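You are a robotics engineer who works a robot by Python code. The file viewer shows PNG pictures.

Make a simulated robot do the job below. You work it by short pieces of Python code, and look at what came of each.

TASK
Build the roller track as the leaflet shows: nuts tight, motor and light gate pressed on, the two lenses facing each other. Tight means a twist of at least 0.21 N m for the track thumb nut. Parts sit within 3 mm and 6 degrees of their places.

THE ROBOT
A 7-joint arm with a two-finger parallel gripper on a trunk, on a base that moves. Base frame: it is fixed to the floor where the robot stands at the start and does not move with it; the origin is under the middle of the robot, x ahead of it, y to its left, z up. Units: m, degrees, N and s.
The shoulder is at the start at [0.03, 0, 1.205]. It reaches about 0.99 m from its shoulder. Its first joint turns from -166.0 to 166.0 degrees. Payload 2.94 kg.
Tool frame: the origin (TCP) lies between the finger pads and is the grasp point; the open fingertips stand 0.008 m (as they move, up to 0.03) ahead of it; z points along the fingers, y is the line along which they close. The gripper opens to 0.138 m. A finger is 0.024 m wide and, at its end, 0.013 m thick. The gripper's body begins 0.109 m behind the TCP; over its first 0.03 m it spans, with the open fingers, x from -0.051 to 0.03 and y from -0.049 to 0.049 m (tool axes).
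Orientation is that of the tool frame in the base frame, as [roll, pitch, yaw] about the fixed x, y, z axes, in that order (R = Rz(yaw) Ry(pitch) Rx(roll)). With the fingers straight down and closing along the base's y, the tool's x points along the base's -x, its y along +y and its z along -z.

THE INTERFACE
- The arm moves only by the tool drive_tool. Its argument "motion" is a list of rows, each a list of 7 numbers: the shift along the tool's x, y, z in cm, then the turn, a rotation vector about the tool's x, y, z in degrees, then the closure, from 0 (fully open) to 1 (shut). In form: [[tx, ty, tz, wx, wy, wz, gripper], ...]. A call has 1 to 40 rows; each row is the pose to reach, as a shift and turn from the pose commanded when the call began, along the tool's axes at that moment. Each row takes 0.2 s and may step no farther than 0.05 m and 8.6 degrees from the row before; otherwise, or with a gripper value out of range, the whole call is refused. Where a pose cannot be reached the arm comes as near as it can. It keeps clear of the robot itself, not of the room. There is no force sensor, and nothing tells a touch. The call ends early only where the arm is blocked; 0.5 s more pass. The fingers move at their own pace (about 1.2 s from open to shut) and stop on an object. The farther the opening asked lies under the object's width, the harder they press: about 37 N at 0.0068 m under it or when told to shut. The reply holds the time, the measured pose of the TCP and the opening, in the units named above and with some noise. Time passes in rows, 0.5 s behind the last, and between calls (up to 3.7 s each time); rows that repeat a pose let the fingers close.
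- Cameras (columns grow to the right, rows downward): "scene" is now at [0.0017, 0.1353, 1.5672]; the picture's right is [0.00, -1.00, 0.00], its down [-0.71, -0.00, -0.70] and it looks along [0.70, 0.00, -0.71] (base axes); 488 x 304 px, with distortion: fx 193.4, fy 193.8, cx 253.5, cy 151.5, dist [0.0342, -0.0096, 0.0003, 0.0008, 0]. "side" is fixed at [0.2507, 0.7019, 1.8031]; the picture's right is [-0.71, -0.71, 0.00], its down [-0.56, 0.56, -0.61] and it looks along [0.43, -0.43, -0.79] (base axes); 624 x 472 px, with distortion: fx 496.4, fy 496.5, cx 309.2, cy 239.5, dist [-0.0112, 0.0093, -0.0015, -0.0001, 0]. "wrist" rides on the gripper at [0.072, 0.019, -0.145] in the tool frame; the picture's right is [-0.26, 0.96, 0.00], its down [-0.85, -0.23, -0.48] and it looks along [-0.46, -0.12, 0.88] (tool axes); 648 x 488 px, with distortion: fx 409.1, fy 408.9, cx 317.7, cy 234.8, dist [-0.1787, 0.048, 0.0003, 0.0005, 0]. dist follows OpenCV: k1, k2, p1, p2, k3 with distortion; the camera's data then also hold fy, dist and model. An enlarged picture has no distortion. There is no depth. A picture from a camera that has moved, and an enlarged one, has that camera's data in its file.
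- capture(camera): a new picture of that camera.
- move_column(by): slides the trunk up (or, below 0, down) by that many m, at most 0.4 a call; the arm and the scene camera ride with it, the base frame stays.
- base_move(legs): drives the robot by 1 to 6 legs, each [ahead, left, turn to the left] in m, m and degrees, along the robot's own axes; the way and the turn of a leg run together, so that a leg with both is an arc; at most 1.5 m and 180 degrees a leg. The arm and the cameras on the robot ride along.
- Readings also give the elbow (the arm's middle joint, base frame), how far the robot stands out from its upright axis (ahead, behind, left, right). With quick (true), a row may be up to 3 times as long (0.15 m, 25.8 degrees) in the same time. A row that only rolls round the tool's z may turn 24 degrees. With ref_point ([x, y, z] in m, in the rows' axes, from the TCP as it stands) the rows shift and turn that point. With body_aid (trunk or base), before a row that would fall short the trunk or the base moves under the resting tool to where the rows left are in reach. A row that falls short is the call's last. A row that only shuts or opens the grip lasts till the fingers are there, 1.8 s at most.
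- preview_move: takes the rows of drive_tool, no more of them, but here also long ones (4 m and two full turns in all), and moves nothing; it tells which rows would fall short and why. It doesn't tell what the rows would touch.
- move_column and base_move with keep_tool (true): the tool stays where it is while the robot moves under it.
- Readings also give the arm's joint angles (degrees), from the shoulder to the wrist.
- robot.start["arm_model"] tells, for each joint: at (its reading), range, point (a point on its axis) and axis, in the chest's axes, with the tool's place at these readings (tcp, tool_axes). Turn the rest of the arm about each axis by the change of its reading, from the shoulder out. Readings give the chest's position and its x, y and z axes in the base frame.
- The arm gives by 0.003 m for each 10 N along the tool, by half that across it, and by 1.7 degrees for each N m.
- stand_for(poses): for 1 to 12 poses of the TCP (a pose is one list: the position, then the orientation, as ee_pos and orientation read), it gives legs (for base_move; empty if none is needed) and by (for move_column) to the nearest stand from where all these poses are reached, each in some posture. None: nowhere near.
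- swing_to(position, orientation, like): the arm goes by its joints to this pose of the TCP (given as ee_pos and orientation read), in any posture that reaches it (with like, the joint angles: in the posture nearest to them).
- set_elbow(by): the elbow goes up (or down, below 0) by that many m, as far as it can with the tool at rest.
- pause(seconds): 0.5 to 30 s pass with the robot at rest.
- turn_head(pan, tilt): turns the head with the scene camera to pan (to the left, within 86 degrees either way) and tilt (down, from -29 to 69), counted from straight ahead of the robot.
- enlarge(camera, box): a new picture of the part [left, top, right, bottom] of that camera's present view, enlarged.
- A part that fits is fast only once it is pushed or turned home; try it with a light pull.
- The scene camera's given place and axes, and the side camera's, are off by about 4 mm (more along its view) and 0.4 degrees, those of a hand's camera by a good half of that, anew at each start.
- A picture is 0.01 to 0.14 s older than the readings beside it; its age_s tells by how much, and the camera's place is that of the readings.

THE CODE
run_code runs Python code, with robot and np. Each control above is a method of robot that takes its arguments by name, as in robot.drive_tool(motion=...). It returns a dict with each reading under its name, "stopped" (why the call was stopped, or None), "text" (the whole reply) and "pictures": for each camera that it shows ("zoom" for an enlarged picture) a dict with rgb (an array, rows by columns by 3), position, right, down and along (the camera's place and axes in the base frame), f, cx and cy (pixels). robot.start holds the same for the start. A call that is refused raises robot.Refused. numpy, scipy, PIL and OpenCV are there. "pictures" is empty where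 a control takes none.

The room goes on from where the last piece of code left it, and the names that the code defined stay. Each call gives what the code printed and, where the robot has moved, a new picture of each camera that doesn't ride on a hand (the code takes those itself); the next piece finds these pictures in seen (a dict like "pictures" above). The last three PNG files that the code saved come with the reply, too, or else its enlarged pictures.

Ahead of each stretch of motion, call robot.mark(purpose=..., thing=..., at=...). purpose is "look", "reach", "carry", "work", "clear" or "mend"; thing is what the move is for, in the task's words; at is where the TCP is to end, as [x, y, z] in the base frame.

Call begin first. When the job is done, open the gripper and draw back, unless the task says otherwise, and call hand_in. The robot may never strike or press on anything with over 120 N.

Request:
begin()

```text
The code runs in /workdir/runs/start0.
clock: 0.0
ee_pos: [0.3779, 0.2197, 1.1671]
orientation: [-180.0, 0.0, -180.0]
finger_gap: 0.138
joint angles: [-30.3, 7.4, 2.3, 107.9, -0.3, 64.7, 32.7]
elbow: [0.0988, 0.0403, 1.5577]
trunk travel left (down, up): [-0.425, 0.029]
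robot x, y, heading: [0.0024, 0.0011, 0.4]
stands out: [0.429, 0.283, 0.313, 0.283]
chest position: [-0.0003, -0.0001, 1.2048]
chest axes: [[1.0, 0.0, 0.0], [0.0, 1.0, 0.0], [0.0, 0.0, 1.0]]
head pan, tilt: [0.2, 45.5]
at 0 s; pictures: scene, side
```

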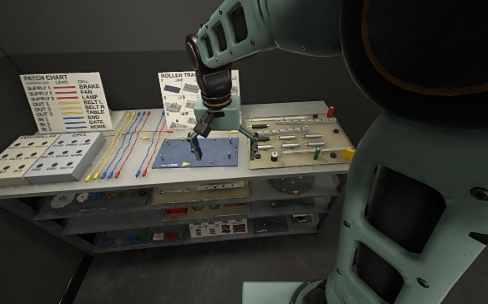

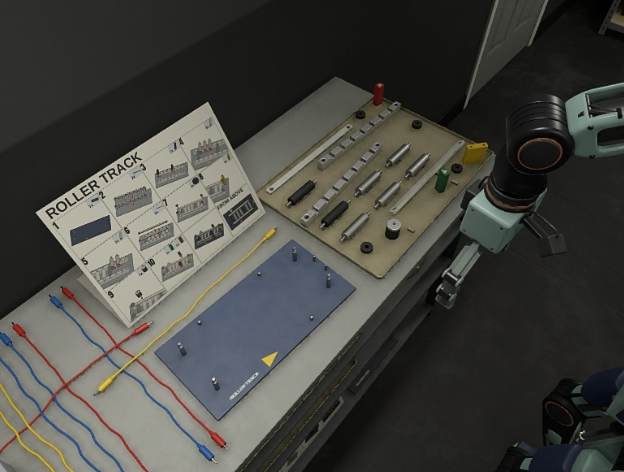

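```python
from PIL import Image
import os
print(robot.start.keys())
print(robot.start['text'])
print(robot.start['arm_model'])
def sv(p,name):
    Image.fromarray(np.asarray(p['rgb']).astype('uint8')).save(name)
r=robot.enlarge(camera='side',box=[30,95,270,335])
print(r.keys()); print(r['text'])
z=r['pictures']['zoom']; print(z['rgb'].shape,{k:v for k,v in z.items() if k!='rgb'})
sv(z,'leaf.png')
r=robot.enlarge(camera='side',box=[255,70,505,285]); sv(r['pictures']['zoom'],'tray.png')
r=robot.enlarge(camera='side',box=[145,225,365,430]); sv(r['pictures']['zoom'],'base.png')
```

```text
dict_keys(['stopped', 'text', 'clock', 'ee_pos', 'orientation', 'finger_gap', 'joint angles', 'elbow', 'trunk travel left (down, up)', 'robot x, y, heading', 'stands out', 'chest position', 'chest axes', 'head pan, tilt', 'pictures', 'arm_model'])
clock: 0.0
ee_pos: [0.3779, 0.2197, 1.1671]
orientation: [-180.0, 0.0, -180.0]
finger_gap: 0.138
joint angles: [-30.3, 7.4, 2.3, 107.9, -0.3, 64.7, 32.7]
elbow: [0.0988, 0.0403, 1.5577]
trunk travel left (down, up): [-0.425, 0.029]
robot x, y, heading: [0.0024, 0.0011, 0.4]
stands out: [0.429, 0.283, 0.313, 0.283]
chest position: [-0.0003, -0.0001, 1.2048]
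chest axes: [[1.0, 0.0, 0.0], [0.0, 1.0, 0.0], [0.0, 0.0, 1.0]]
head pan, tilt: [0.2, 45.5]
{'at': [-30.27, 7.41, 2.26, 107.9, -0.32, 64.69, 32.65], 'range': [[-164.0, 164.0], [-84.0, 118.0], [-147.0, 147.0], [2.0, 147.0], [-164.0, 164.0], [-115.0, 115.0], [-172.0, 172.0]], 'point': [[0.03, 0.0, -0.14], [0.03, 0.0, 0.0], [0.042, 0.007, 0.1071], [0.0987, 0.0417, 0.3526], [0.1964, 0.104, 0.3356], [0.3775, 0.2201, 0.2339], [0.3775, 0.2201, 0.1639]], 'axis': [[0.0, 0.0, -1.0], [-0.504, 0.8637, 0.0], [0.1114, 0.065, 0.9916], [-0.5374, 0.8433, 0.0051], [0.7612, 0.4877, -0.4275], [-0.5394, 0.842, 0.0], [0.0001, 0.0001, -1.0]], 'slides': [False, False, False, False, False, False, False], 'tcp': [0.3776, 0.2201, -0.0381], 'tool_axes': [[-1.0, 0.0002, -0.0001], [0.0002, 1.0, 0.0001], [0.0001, 0.0001, -1.0]]}
dict_keys(['stopped', 'text', '1.96 times; it has an f, cx and cy of its own', 'pictures'])
1.96 times; it has an f, cx and cy of its own
(471, 624, 3) {'position': array([0.2507, 0.7019, 1.8031]), 'right': array([-0.7059, -0.7084,  0.    ]), 'down': array([-0.5616,  0.5596, -0.6095]), 'along': array([ 0.4317, -0.4302, -0.7928]), 'f': 972.6, 'cx': 624.5, 'cy': 282.9, 'age_s': 0.092}
at 0 s; pictures: leaf.png, tray.png, base.png
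```

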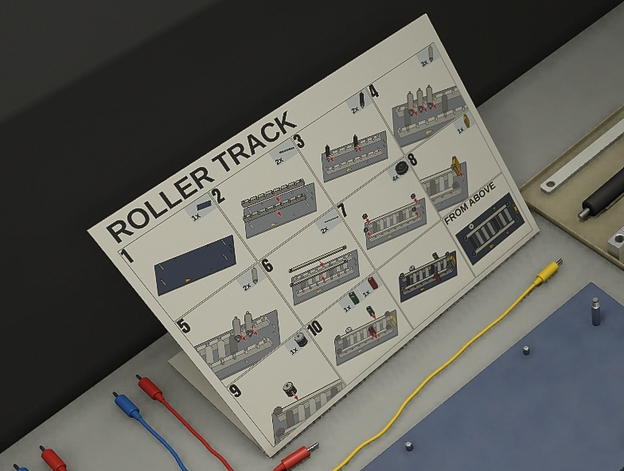

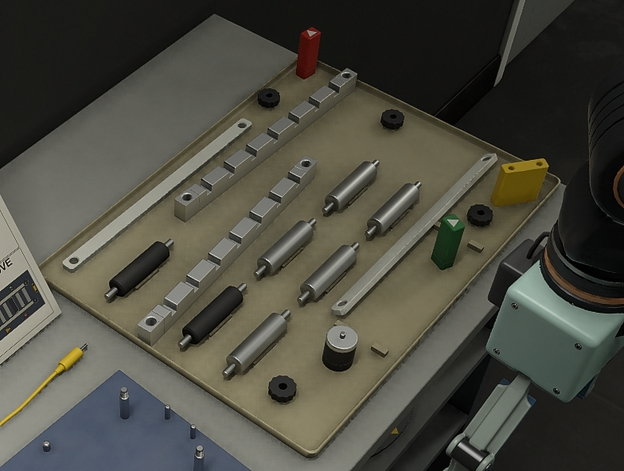

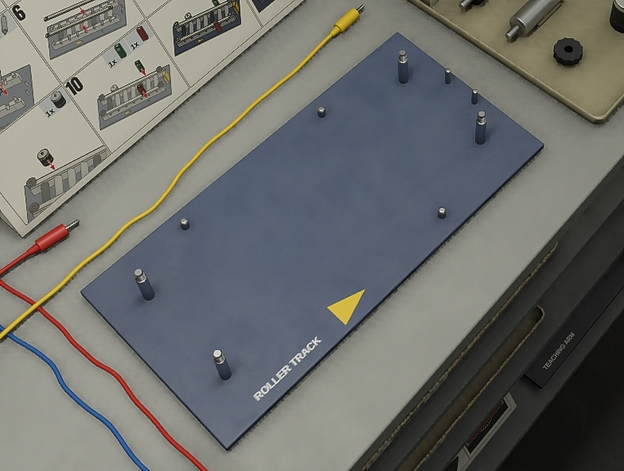

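```python
import cv2
S=robot.start['pictures']['side']; print({k:v for k,v in S.items() if k!='rgb'})
def cam_R(p): return np.array([p['right'],p['down'],p['along']],float)
def proj(p,X):
    X=np.atleast_2d(np.asarray(X,float)); c=(X-np.asarray(p['position']))@cam_R(p).T
    x=c[:,0]/c[:,2]; y=c[:,1]/c[:,2]
    if 'dist' in p and p['dist'] is not None:
        k1,k2,p1,p2,k3=p['dist']; r2=x*x+y*y; f=1+k1*r2+k2*r2*r2+k3*r2**3
        x,y=x*f+2*p1*x*y+p2*(r2+2*x*x), y*f+p1*(r2+2*y*y)+2*p2*x*y
    return np.stack([p['f']*x+p['cx'],p.get('fy',p['f'])*y+p['cy']],1)
def ray(p,u,v):
    x=(u-p['cx'])/p['f']; y=(v-p['cy'])/p.get('fy',p['f'])
    if 'dist' in p and p['dist'] is not None:
        k1,k2,p1,p2,k3=p['dist']; x0,y0=x,y
        for _ in range(30):
            r2=x*x+y*y; f=1+k1*r2+k2*r2*r2+k3*r2**3
            x,y=(x0-2*p1*x*y-p2*(r2+2*x*x))/f,(y0-p1*(r2+2*y*y)-2*p2*x*y)/f
    d=np.array([x,y,1.0])@cam_R(p); return d/np.linalg.norm(d)
def onz(p,u,v,z):
    d=ray(p,u,v); o=np.asarray(p['position'],float); return o+d*(z-o[2])/d[2]
def tri(obs):
    A=np.zeros((3,3)); b=np.zeros(3)
    for p,u,v in obs:
        d=ray(p,u,v); M=np.eye(3)-np.outer(d,d); A+=M; b+=M@np.asarray(p['position'],float)
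    X=np.linalg.solve(A,b)
    return X,[np.round(proj(p,X)[0]-[u,v],1) for p,u,v in obs]
def zoom(cam,box):
    return robot.enlarge(camera=cam,box=[float(b) for b in box])['pictures']['zoom']
def mosaic(cam,box,W=104,H=78,ov=8):
    tiles=[]
    for t in np.arange(box[1],box[3]-ov,H-ov):
        for l in np.arange(box[0],box[2]-ov,W-ov):
            try: tiles.append(zoom(cam,[l,t,l+W,t+H]))
            except Exception as e: print(e)
    return tiles
def render(tiles,pts):
    # pts: HxWx3 world
    h,w,_=pts.shape; out=np.zeros((h,w,3)); ws=np.zeros((h,w))
    for t in tiles:
        uv=proj(t,pts.reshape(-1,3)).reshape(h,w,2).astype('float32')
        im=cv2.remap(np.asarray(t['rgb']).astype('float32'),uv[...,0],uv[...,1],cv2.INTER_CUBIC)
        hh,ww=t['rgb'].shape[:2]
        wt=np.clip(np.minimum(np.minimum(uv[...,0],ww-1-uv[...,0]),np.minimum(uv[...,1],hh-1-uv[...,1]))-1,0,20)
        out+=im*wt[...,None]; ws+=wt
    return np.clip(out/np.maximum(ws,1e-6)[...,None],0,255).astype('uint8')
leaf_t=mosaic('side',[30,95,270,335])
print(len(leaf_t),leaf_t[0]['rgb'].shape,leaf_t[0]['f'])
# leaflet corners in side view
cs=[(36,211),(208,102),(265,212),(129,327)]
Hh=cv2.getPerspectiveTransform(np.float32([[0,0],[2000,0],[2000,1400],[0,1400]]),np.float32(cs))
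gx,gy=np.meshgrid(np.arange(-20,2020),np.arange(-20,1420))
q=cv2.perspectiveTransform(np.stack([gx,gy],-1).reshape(-1,1,2).astype('float32'),Hh).reshape(gx.shape+(2,))
pts=np.asarray(S['position'])+np.stack([(q[...,0]-S['cx'])/S['f'],(q[...,1]-S['cy'])/S['f'],np.ones(gx.shape)],-1)@cam_R(S)
L=render(leaf_t,pts)
Image.fromarray(L).save('leaf.png')
Image.fromarray(L[200:830,:1100]).save('l1.png')
Image.fromarray(L[200:830,950:]).save('l2.png')
```

```text
{'position': array([0.2507, 0.7019, 1.8031]), 'right': array([-0.7059, -0.7084,  0.    ]), 'down': array([-0.5616,  0.5596, -0.6095]), 'along': array([ 0.4317, -0.4302, -0.7928]), 'f': 496.4, 'cx': 309.2, 'cy': 239.5, 'fy': 496.5, 'dist': array([-0.0112,  0.0093, -0.0015, -0.0001,  0.    ]), 'model': 'radial', 'age_s': 0.092}
12 (471, 624, 3) 2963.9
at 0 s; pictures: l1.png, l2.png
```

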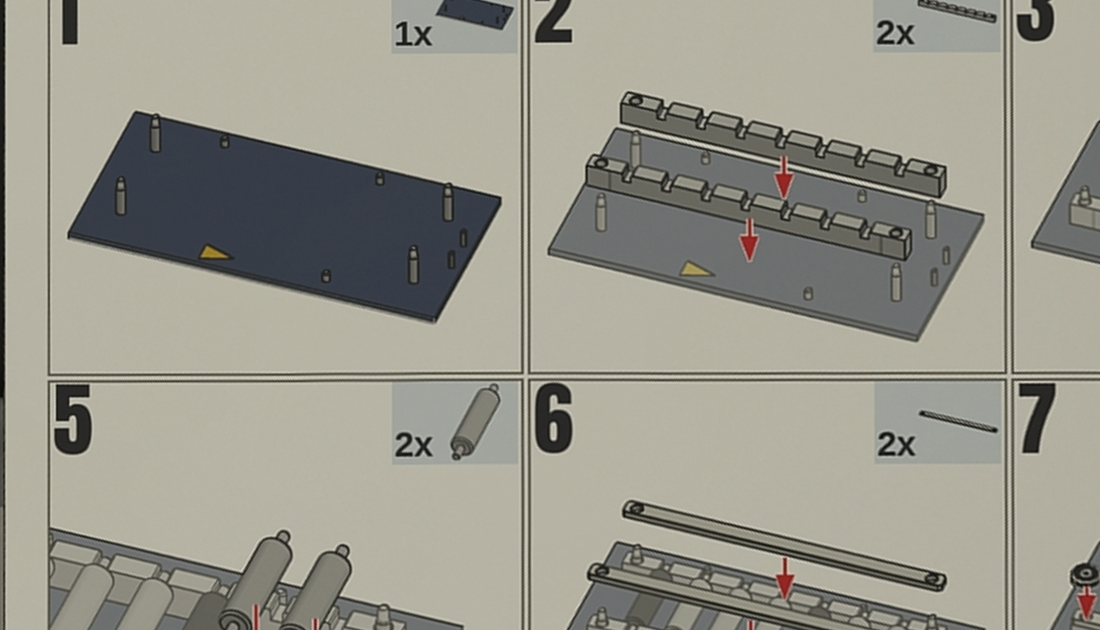

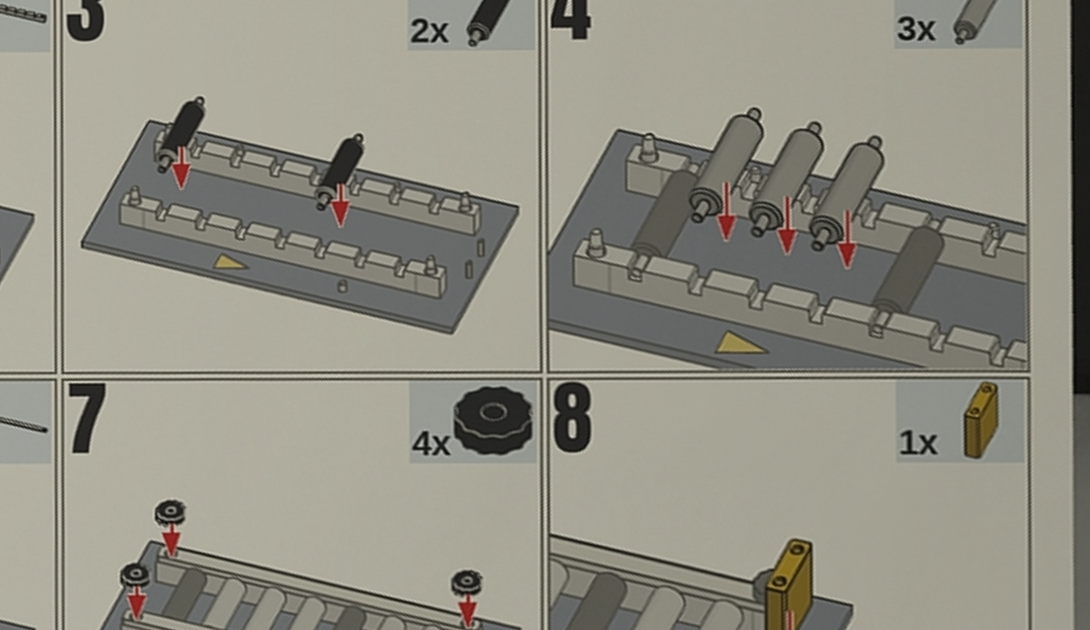

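```python
Image.fromarray(L[570:1400,:1100]).save('l3.png')
Image.fromarray(L[570:1400,950:]).save('l4.png')
Image.fromarray(L[960:1400,1000:]).resize((1560,660),Image.LANCZOS).save('l5.png')
```

```text
at 0 s; pictures: l3.png, l4.png, l5.png
```

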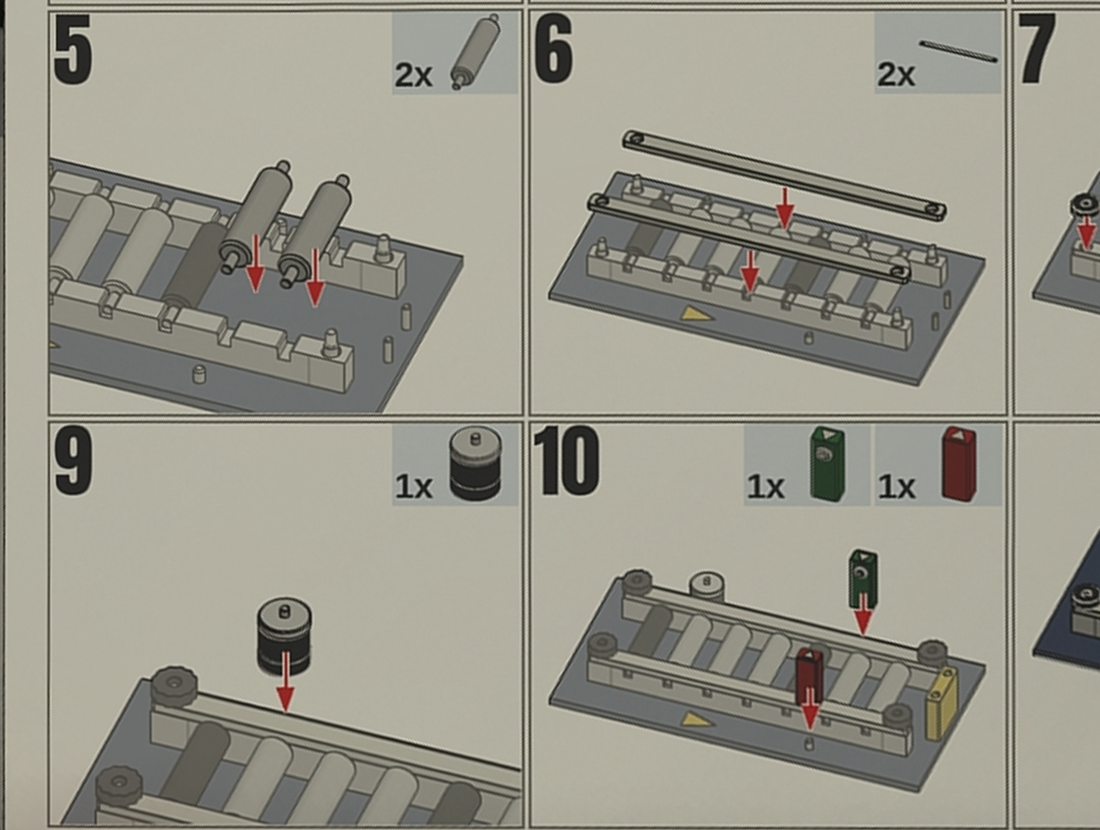

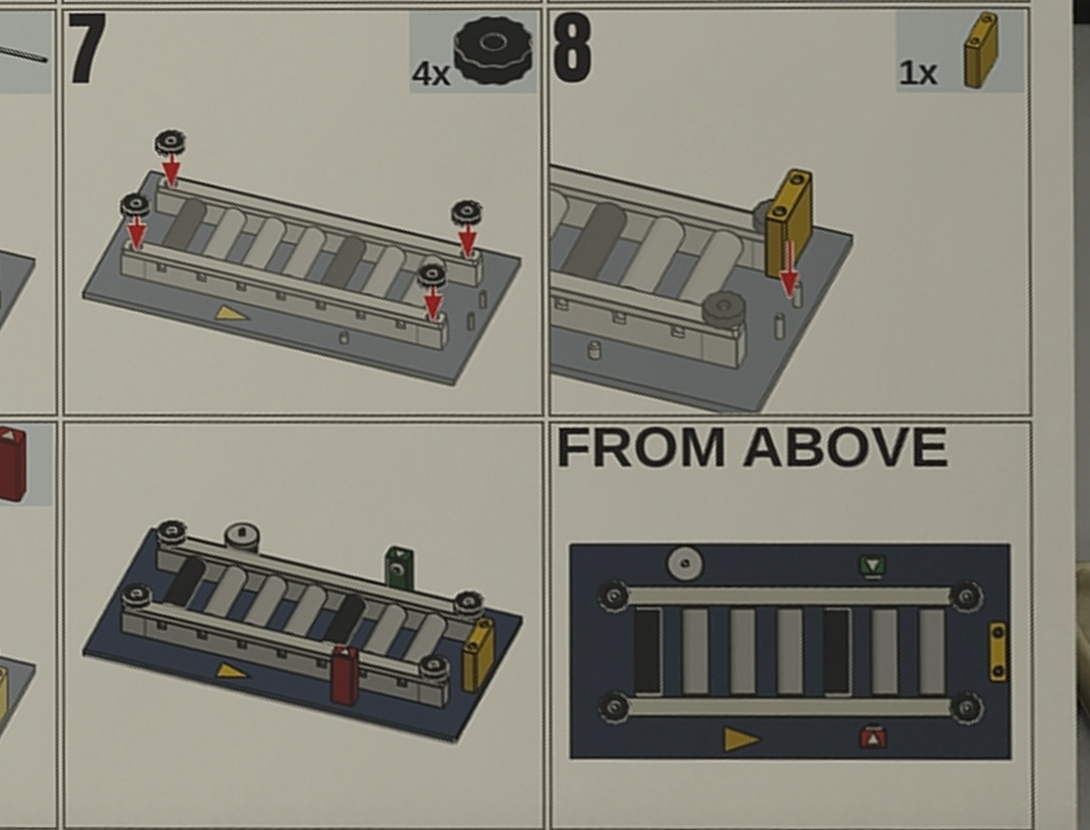

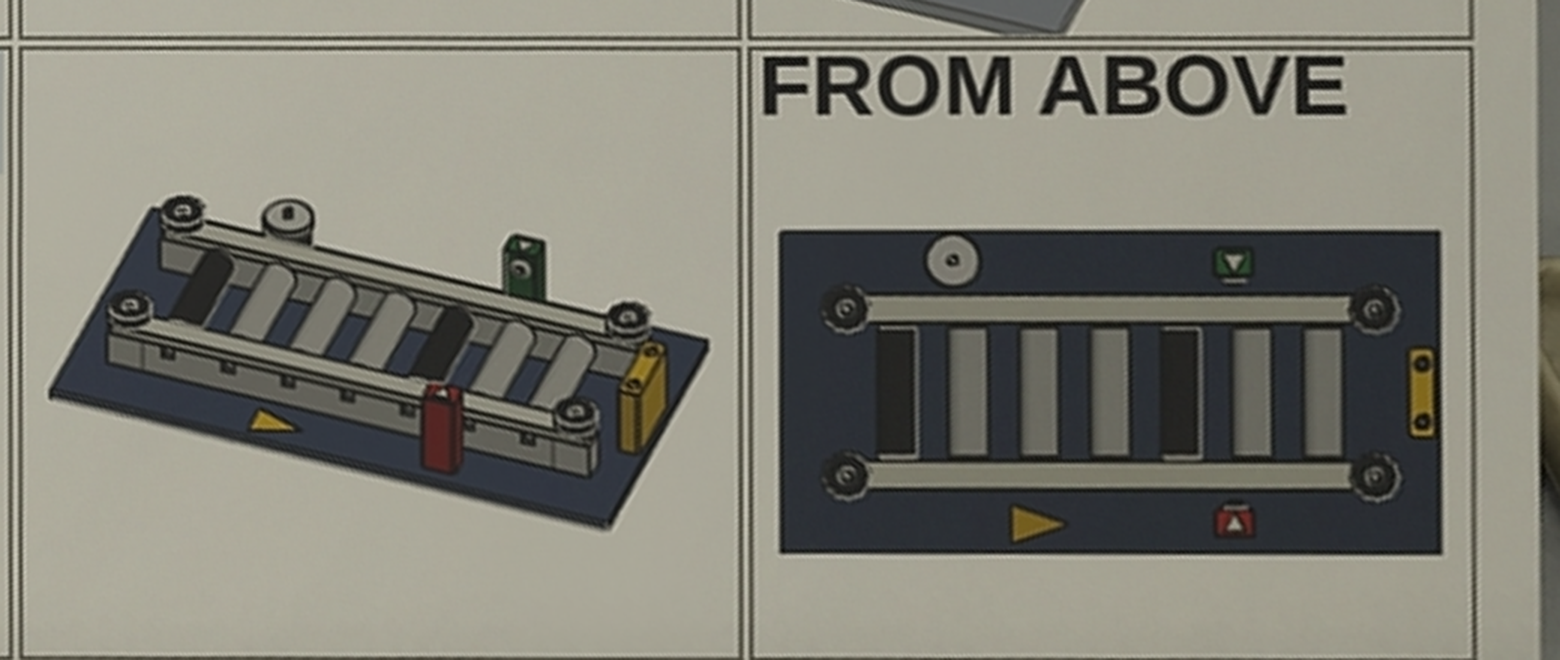

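```python
side_t=mosaic('side',[140,70,510,430])
print(len(side_t))
sc_t=mosaic('scene',[145,100,365,185],W=81,H=50,ov=6)
print(len(sc_t),sc_t[0]['rgb'].shape,{k:v for k,v in sc_t[0].items() if k!='rgb'})
def ortho(tiles,x0,x1,y0,y1,z,res=0.0005):
    # picture: up=+x, right=-y
    xs=np.arange(x1,x0,-res); ys=np.arange(y1,y0,-res)
    X,Y=np.meshgrid(xs,ys,indexing='ij')
    return render(tiles,np.stack([X,Y,np.full_like(X,z)],-1))
z1=zoom('scene',[145,120,255,185]); z2=zoom('scene',[240,100,365,180])
sv(z1,'a.png'); sv(z2,'b.png')
z3=robot.capture(camera='wrist')['pictures']['wrist']; sv(z3,'c.png'); print({k:v for k,v in z3.items() if k!='rgb'})
```

```text
498.0 is not a number from 0 to 472
498.0 is not a number from 0 to 472
498.0 is not a number from 0 to 472
498.0 is not a number from 0 to 472
20
6 (308, 488, 3) {'position': array([0.0017, 0.1353, 1.5672]), 'right': array([ 0.0038, -1.    ,  0.    ]), 'down': array([-0.7138, -0.0027, -0.7003]), 'along': array([ 0.7003,  0.0026, -0.7138]), 'f': 1178.3, 'cx': 655.2, 'cy': 314.6, 'age_s': 0.077}
{'position': array([0.3064, 0.2405, 1.3124]), 'right': array([ 2.614e-01,  9.652e-01, -3.000e-04]), 'down': array([ 0.8494, -0.23  ,  0.475 ]), 'along': array([ 0.4584, -0.1244, -0.88  ]), 'f': 409.1, 'cx': 317.7, 'cy': 234.8, 'fy': 408.9, 'dist': array([-0.1787,  0.048 ,  0.0003,  0.0005,  0.    ]), 'model': 'radial', 'age_s': 0.091}
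at 0 s; pictures: a.png, b.png, c.png
```

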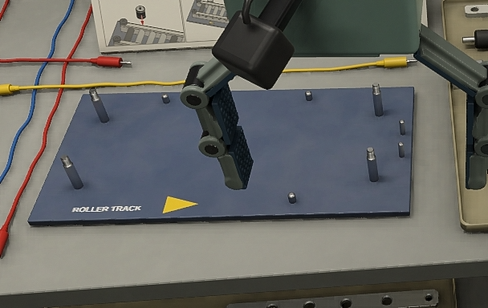

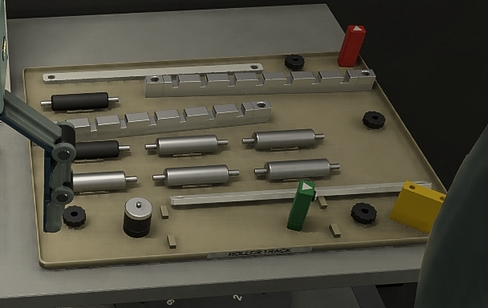

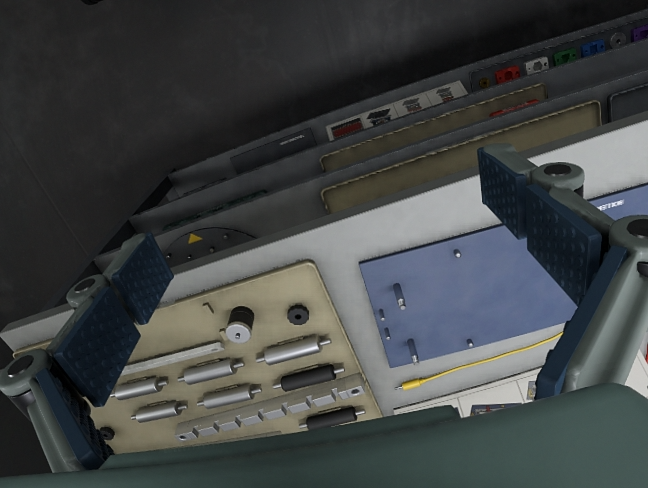

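```python
W0=z3
zb=zoom('side',[145,225,365,430])
for n,a,b in [('FL',(81,293),(83,93)),('FR',(398,32),(414,87)),('NR',(544,146),(410,211)),('NL',(226,446),(28,221))]:
    print(n,tri([(zb,*a),(z1,*b)]))
print(tri([(zb,544,146),(z1,410,211),(W0,359,262)]))
print(tri([(zb,398,32),(z1,414,87),(W0,391,367)]))
```

```text
FL (array([0.77818106, 0.61977813, 0.8687271 ]), [array([-0.3, -2.5]), array([-1.1,  1.5])])
FR (array([0.79012954, 0.22090942, 0.86940322]), [array([-0.1, -1.8]), array([-0.8,  1.3])])
NR (array([0.59288451, 0.21472644, 0.86732464]), [array([-0.4, -3.7]), array([-1.8,  2.9])])
NL (array([0.58211941, 0.61326191, 0.86633311]), [array([-0.1, -0.4]), array([-0.2,  0.3])])
(array([0.59170395, 0.21615575, 0.86801362]), [array([-0.4, -2.5]), array([-3.3,  3.4]), array([-1.5,  1.4])])
(array([0.78866046, 0.22296703, 0.8708084 ]), [array([-0.6, -0.7]), array([-2.6,  1.3]), array([-2. ,  0.8])])
at 0 s; pictures: 046_zoom.png
```

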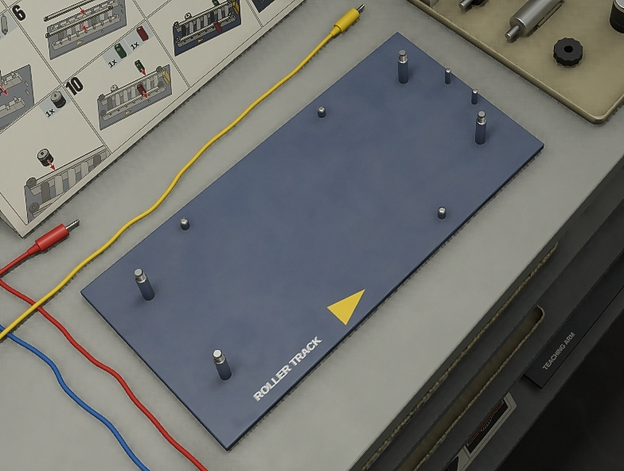

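```python
def grid(im,x0,x1,y0,y1,res,step=0.05):
    im=im.copy()
    for x in np.arange(np.ceil(x0/step)*step,x1,step):
        r=int(round((x1-x)/res)); cv2.line(im,(0,r),(12,r),(0,255,255),1); cv2.putText(im,'%.3f'%x,(14,r+4),0,0.4,(0,255,255),1)
    for y in np.arange(np.ceil(y0/step)*step,y1,step):
        c=int(round((y1-y)/res)); cv2.line(im,(c,0),(c,12),(0,255,255),1); cv2.putText(im,'%.3f'%y,(c-18,24),0,0.4,(0,255,255),1)
    return im
def so(tiles,x0,x1,y0,y1,z,res,name,step=0.05,gain=1.3):
    im=np.clip(ortho(tiles,x0,x1,y0,y1,z,res)*gain,0,255).astype('uint8')
    Image.fromarray(grid(im,x0,x1,y0,y1,res,step)).save(name); return im
so(side_t,0.53,1.0,-0.40,0.2,0.868,0.0004,'a.png')
so(sc_t,0.53,1.0,-0.40,0.2,0.868,0.0004,'b.png')
so(side_t,0.55,0.85,0.18,0.65,0.868,0.0004,'c.png');
```

```text
at 0 s; pictures: a.png, b.png, c.png
```

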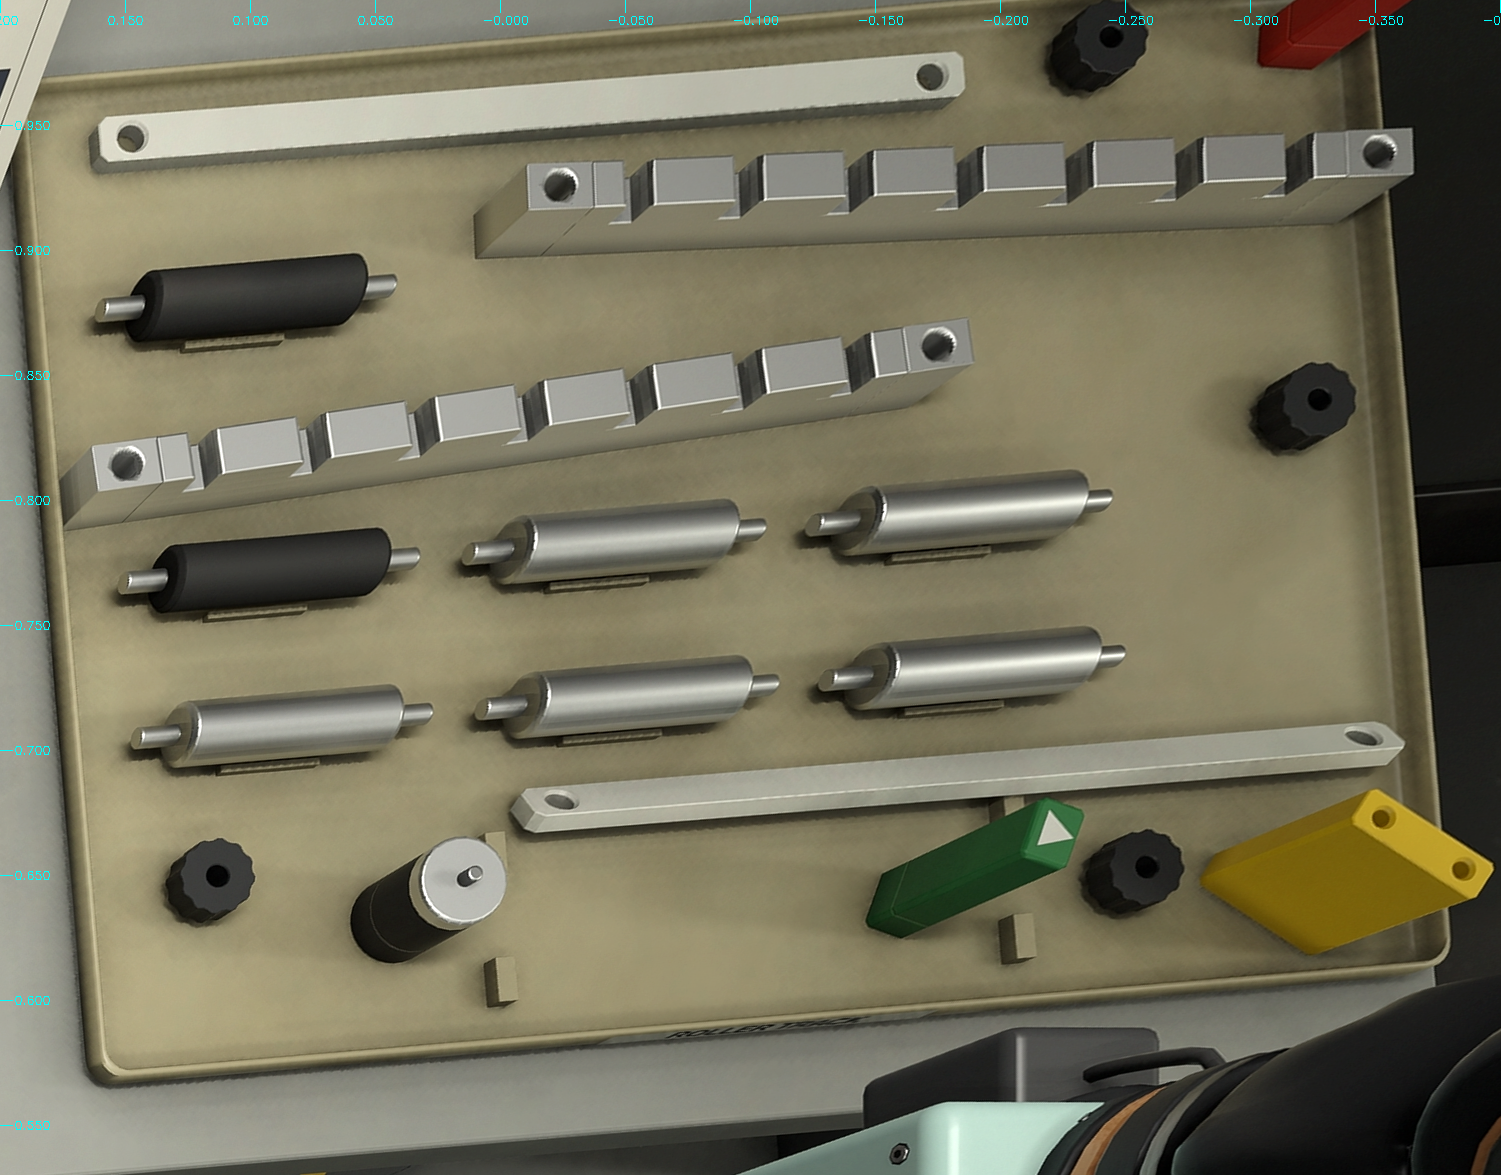

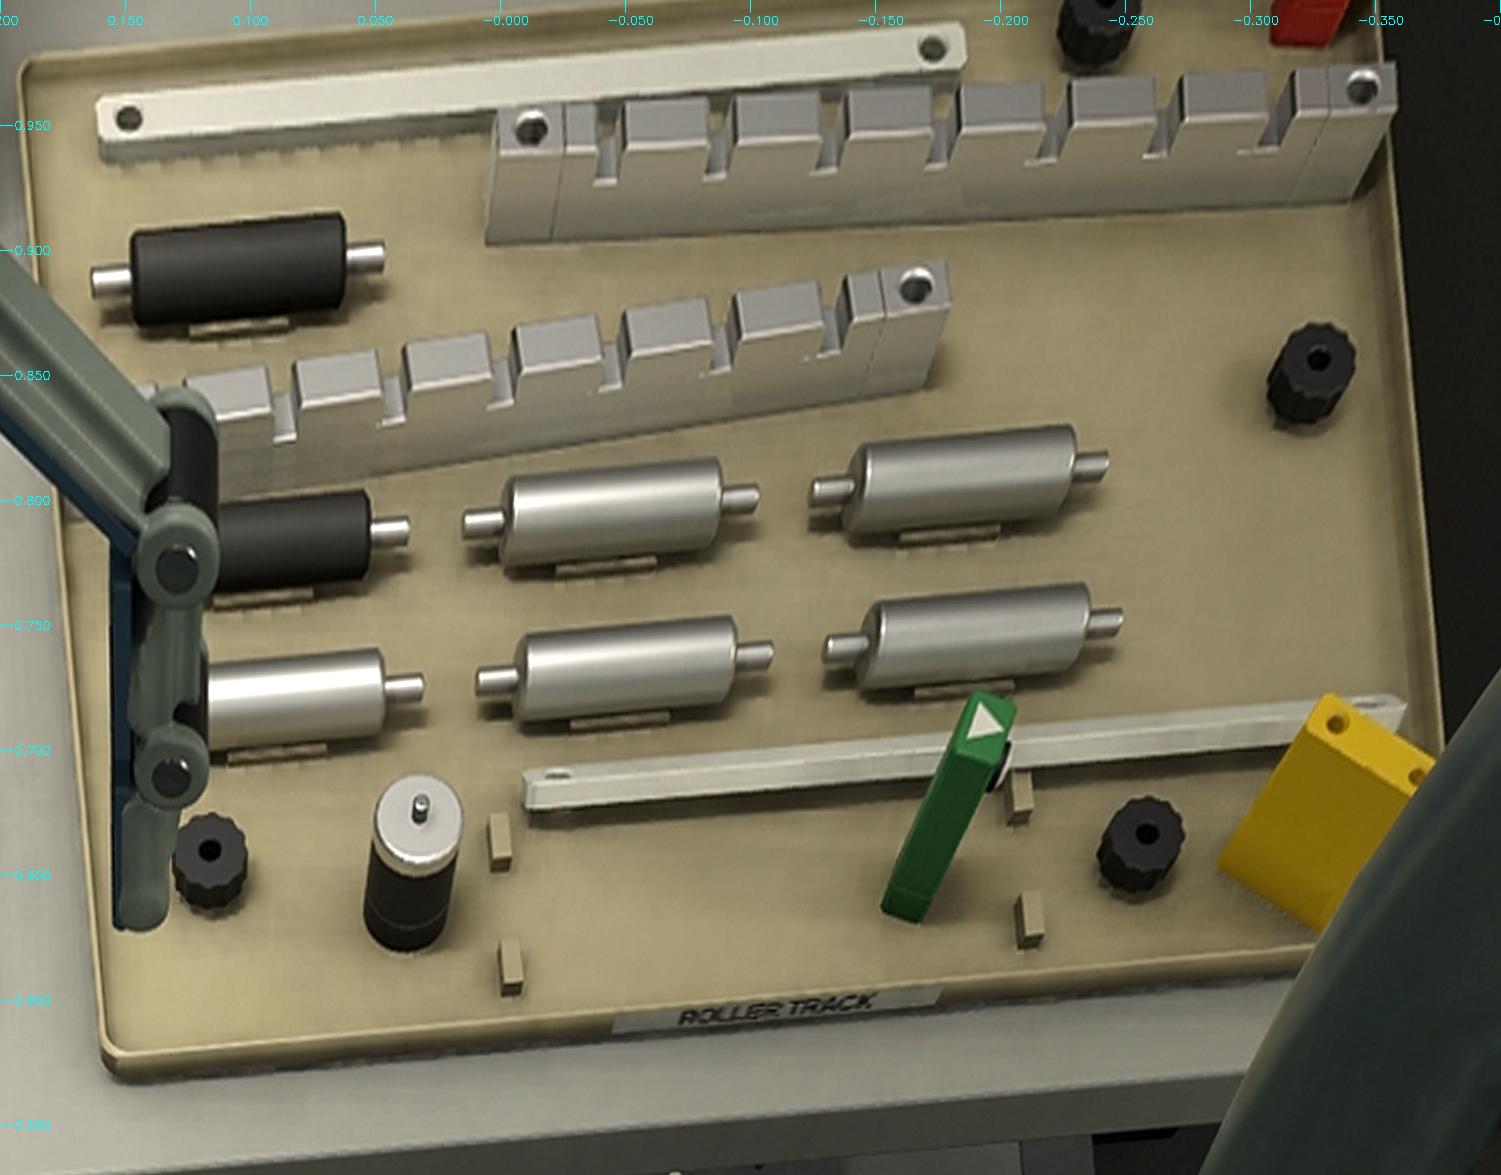

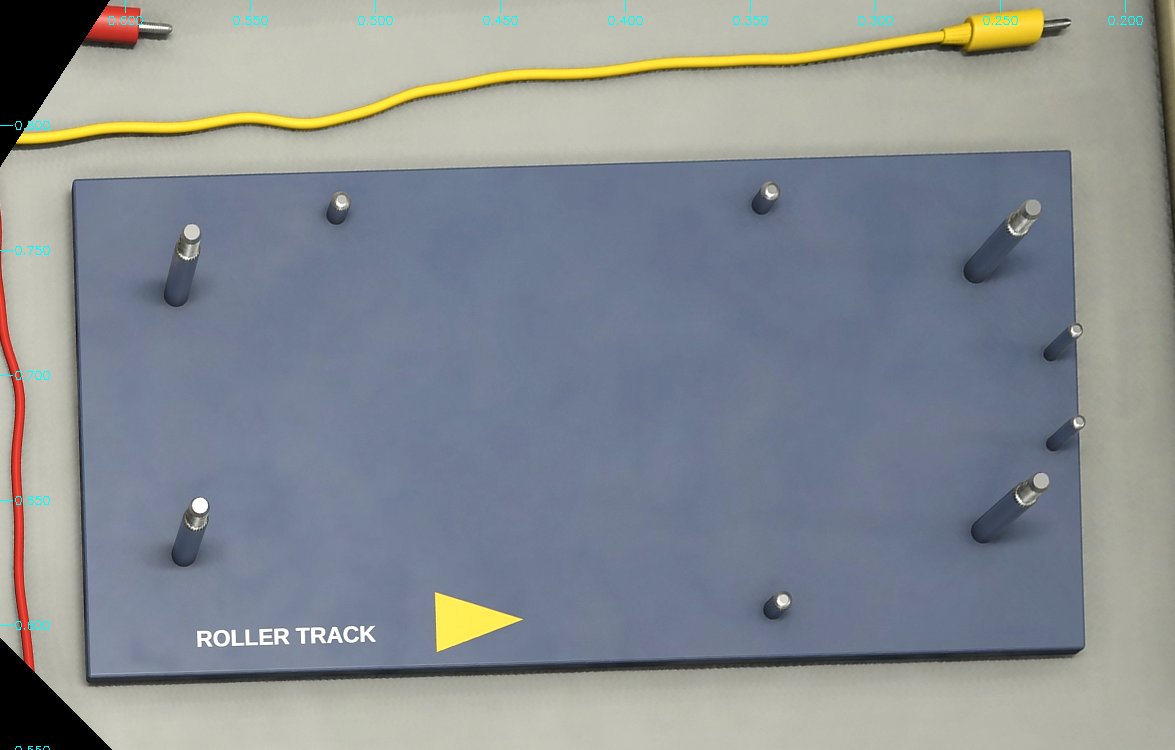

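```python
def zat(cam,X,w=None,P=None):
    P=P or robot.capture(camera=cam)['pictures'][cam]
    u,v=proj(P,X)[0]; H,W=P['rgb'].shape[:2]
    w=w or W/6; h=w*H/W
    l=min(max(u-w/2,0),W-w); t=min(max(v-h/2,0),H-h)
    return zoom(cam,[l,t,l+w,t+h])
def big(p,name,s=2,gain=1.3):
    im=np.clip(np.asarray(p['rgb'])*gain,0,255).astype('uint8')
    Image.fromarray(cv2.resize(im,None,fx=s,fy=s,interpolation=cv2.INTER_CUBIC)).save(name)
big(zat('side',[0.67,-0.03,0.875]),'a.png')
big(zat('side',[0.67,-0.28,0.885]),'b.png')
big(zat('wrist',[0.67,0.02,0.875]),'c.png')
```

```text
at 0 s; pictures: a.png, b.png, c.png
```

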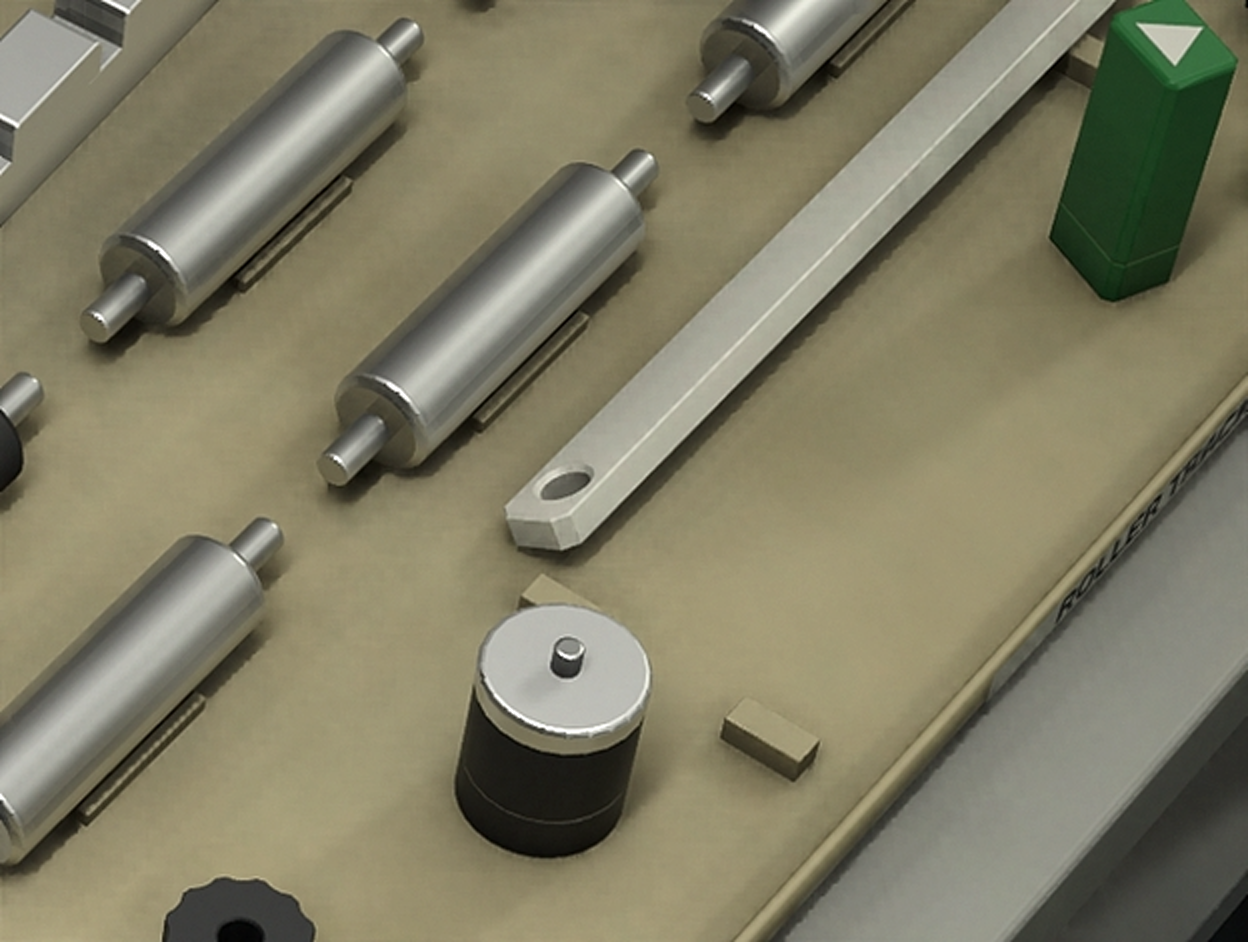

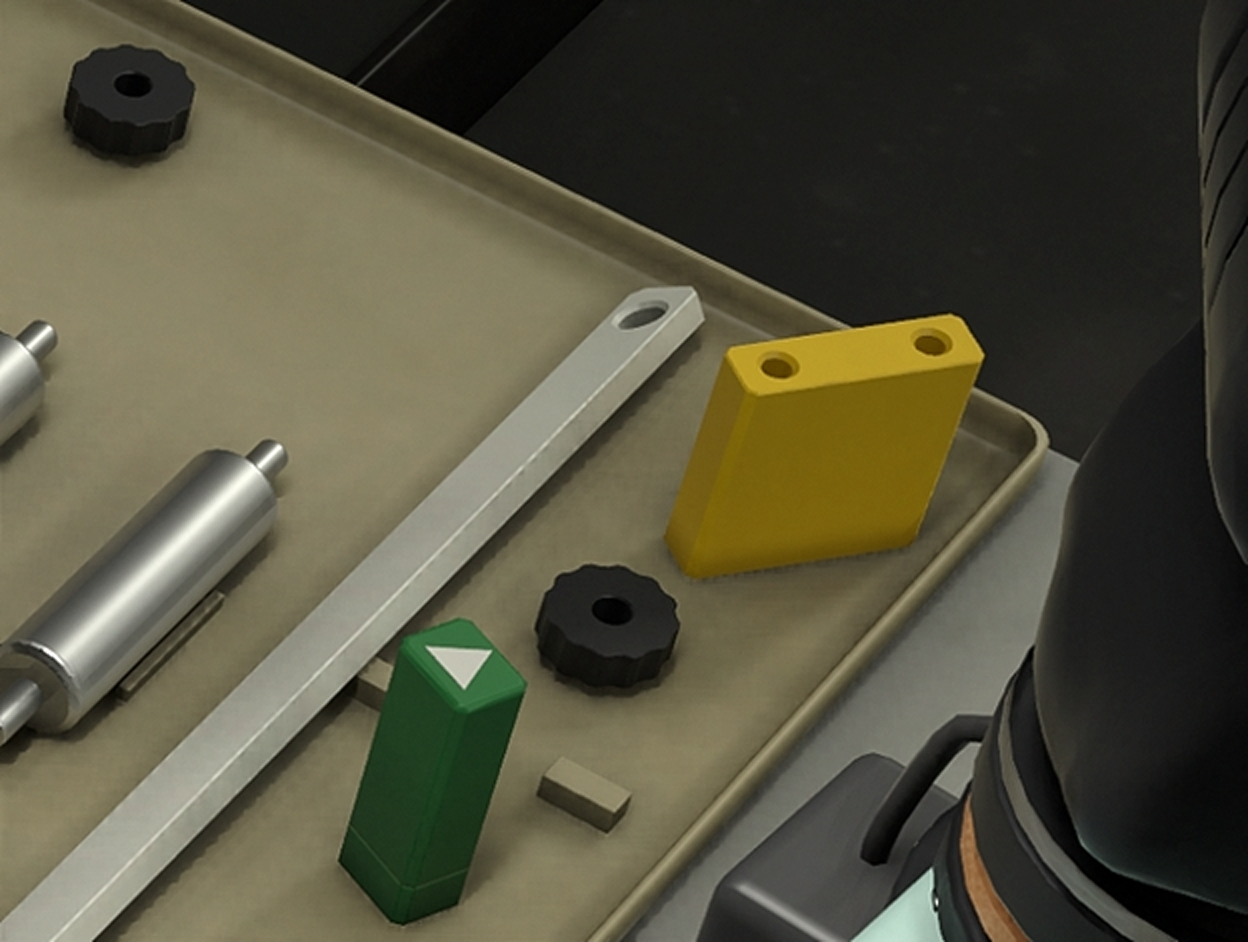

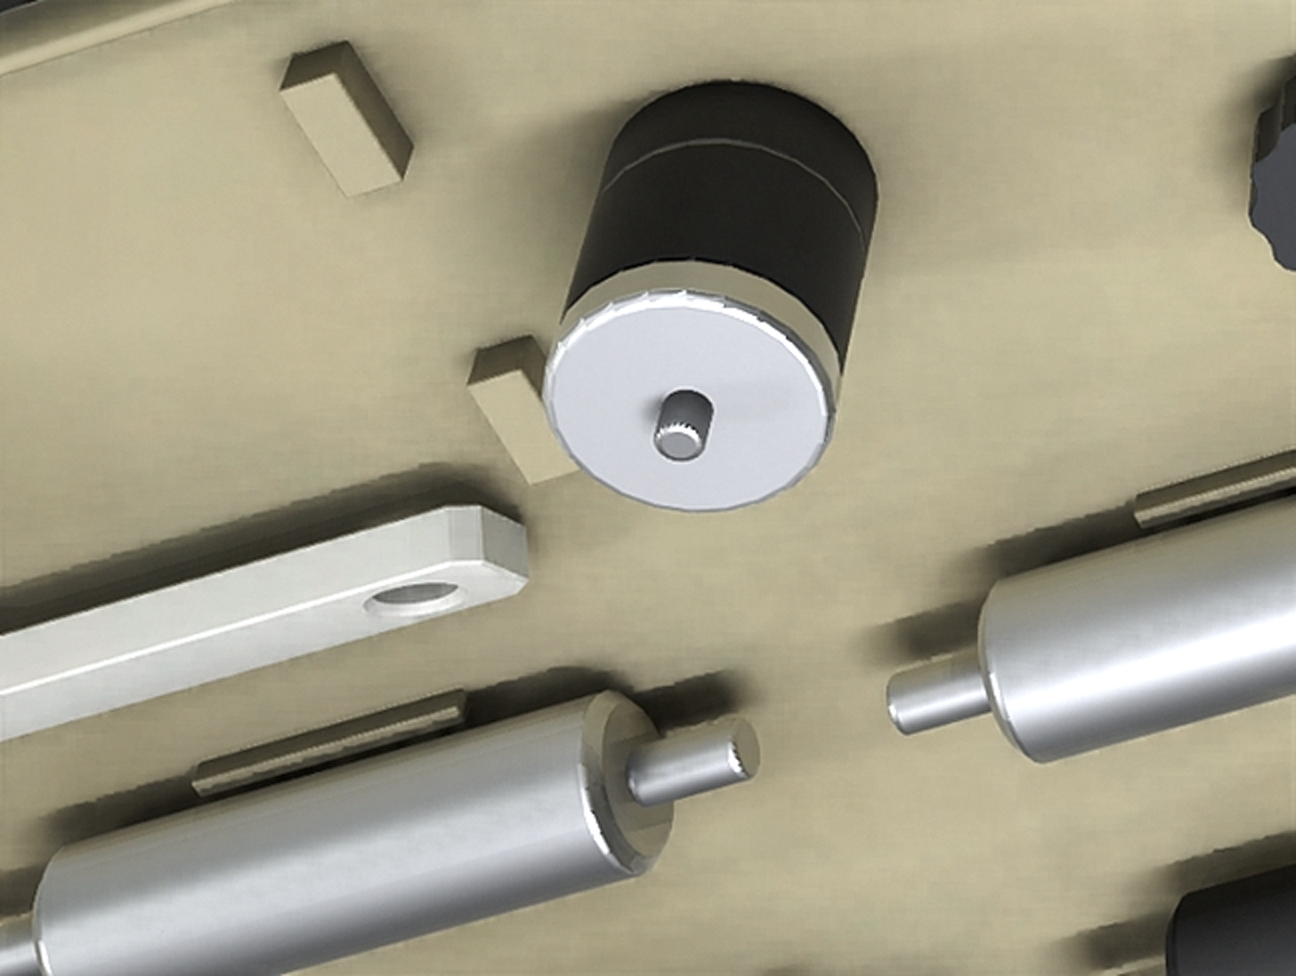

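```python
for i in range(4):
    r=robot.capture(camera='wrist'); p=r['pictures']['wrist']; print(r['text'][:200],list(r.keys())); print(p['position'],p['right'],p['along'])
r=robot.capture(camera='scene'); p=r['pictures']['scene']; print(p['position'],p['right'],p['along'])
from scipy.spatial.transform import Rotation as Rot
AM=robot.start['arm_model']
def fk(q):
    R=np.eye(3); t=np.zeros(3); pts=[]
    for i in range(7):
        a=np.array(AM['axis'][i]); a=a/np.linalg.norm(a); p=np.array(AM['point'][i])
        Ri=Rot.from_rotvec(a*np.radians(q[i]-AM['at'][i])).as_matrix()
        pts.append(R@p+t)
        t=R@(p-Ri@p)+t; R=R@Ri
    return R@np.array(AM['tcp'])+t, R@np.array(AM['tool_axes']).T, pts
print(np.round(fk([0,0,0,0,0,0,0])[0],4),np.round(fk([0]*7)[1],3),np.round(fk([0]*7)[2],4))
# bench edge
for uv in [(255,469),(380,340),(440,245),(497,160)]: print(onz(S,*uv,0.862))
for uv in [(36,211),(208,102),(265,212),(129,327)]: print('leaf',onz(S,*uv,0.862))
SC=robot.start['pictures']['scene']
print(tri([(S,36,211),(SC,157,73)]))
big(S,'a.png',2,1.6); big(SC,'b.png',3,1.6)
```

```text
taken ['stopped', 'text', 'taken', 'pictures']
[0.3064 0.2405 1.3124] [ 2.614e-01  9.652e-01 -3.000e-04] [ 0.4584 -0.1244 -0.88  ]
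taken ['stopped', 'text', 'taken', 'pictures']
[0.3064 0.2405 1.3124] [ 2.614e-01  9.652e-01 -3.000e-04] [ 0.4584 -0.1244 -0.88  ]
taken ['stopped', 'text', 'taken', 'pictures']
[0.3064 0.2405 1.3124] [ 2.614e-01  9.652e-01 -3.000e-04] [ 0.4584 -0.1244 -0.88  ]
taken ['stopped', 'text', 'taken', 'pictures']
[0.3064 0.2405 1.3124] [ 2.614e-01  9.652e-01 -3.000e-04] [ 0.4584 -0.1244 -0.88  ]
[0.0017 0.1353 1.5672] [ 0.0038 -1.      0.    ] [ 0.7003  0.0026 -0.7138]
[0.03  0.    0.982] [[ 1.  0. -0.]
 [-0.  1. -0.]
 [ 0.  0.  1.]] [[ 0.03    0.     -0.14  ]
 [ 0.03    0.     -0.    ]
 [ 0.03   -0.      0.108 ]
 [ 0.0642  0.      0.36  ]
 [ 0.0301 -0.      0.472 ]
 [ 0.0301  0.      0.71  ]
 [ 0.0301  0.      0.78  ]]
[0.46796761 0.62066804 0.862     ]
[0.47356089 0.27272972 0.862     ]
[ 0.53228637 -0.01691997  0.862     ]
[ 0.59478386 -0.36491802  0.862     ]
leaf [1.30987452 0.61326752 0.862     ]
leaf [1.35326194 0.03736079 0.862     ]
leaf [0.90241121 0.20830753 0.862     ]
leaf [0.86635566 0.62502317 0.862     ]
(array([1.00600609, 0.64020414, 1.12821811]), [array([0.1, 1.8]), array([ 0.3, -0.6])])
at 0 s; pictures: a.png, b.png
```

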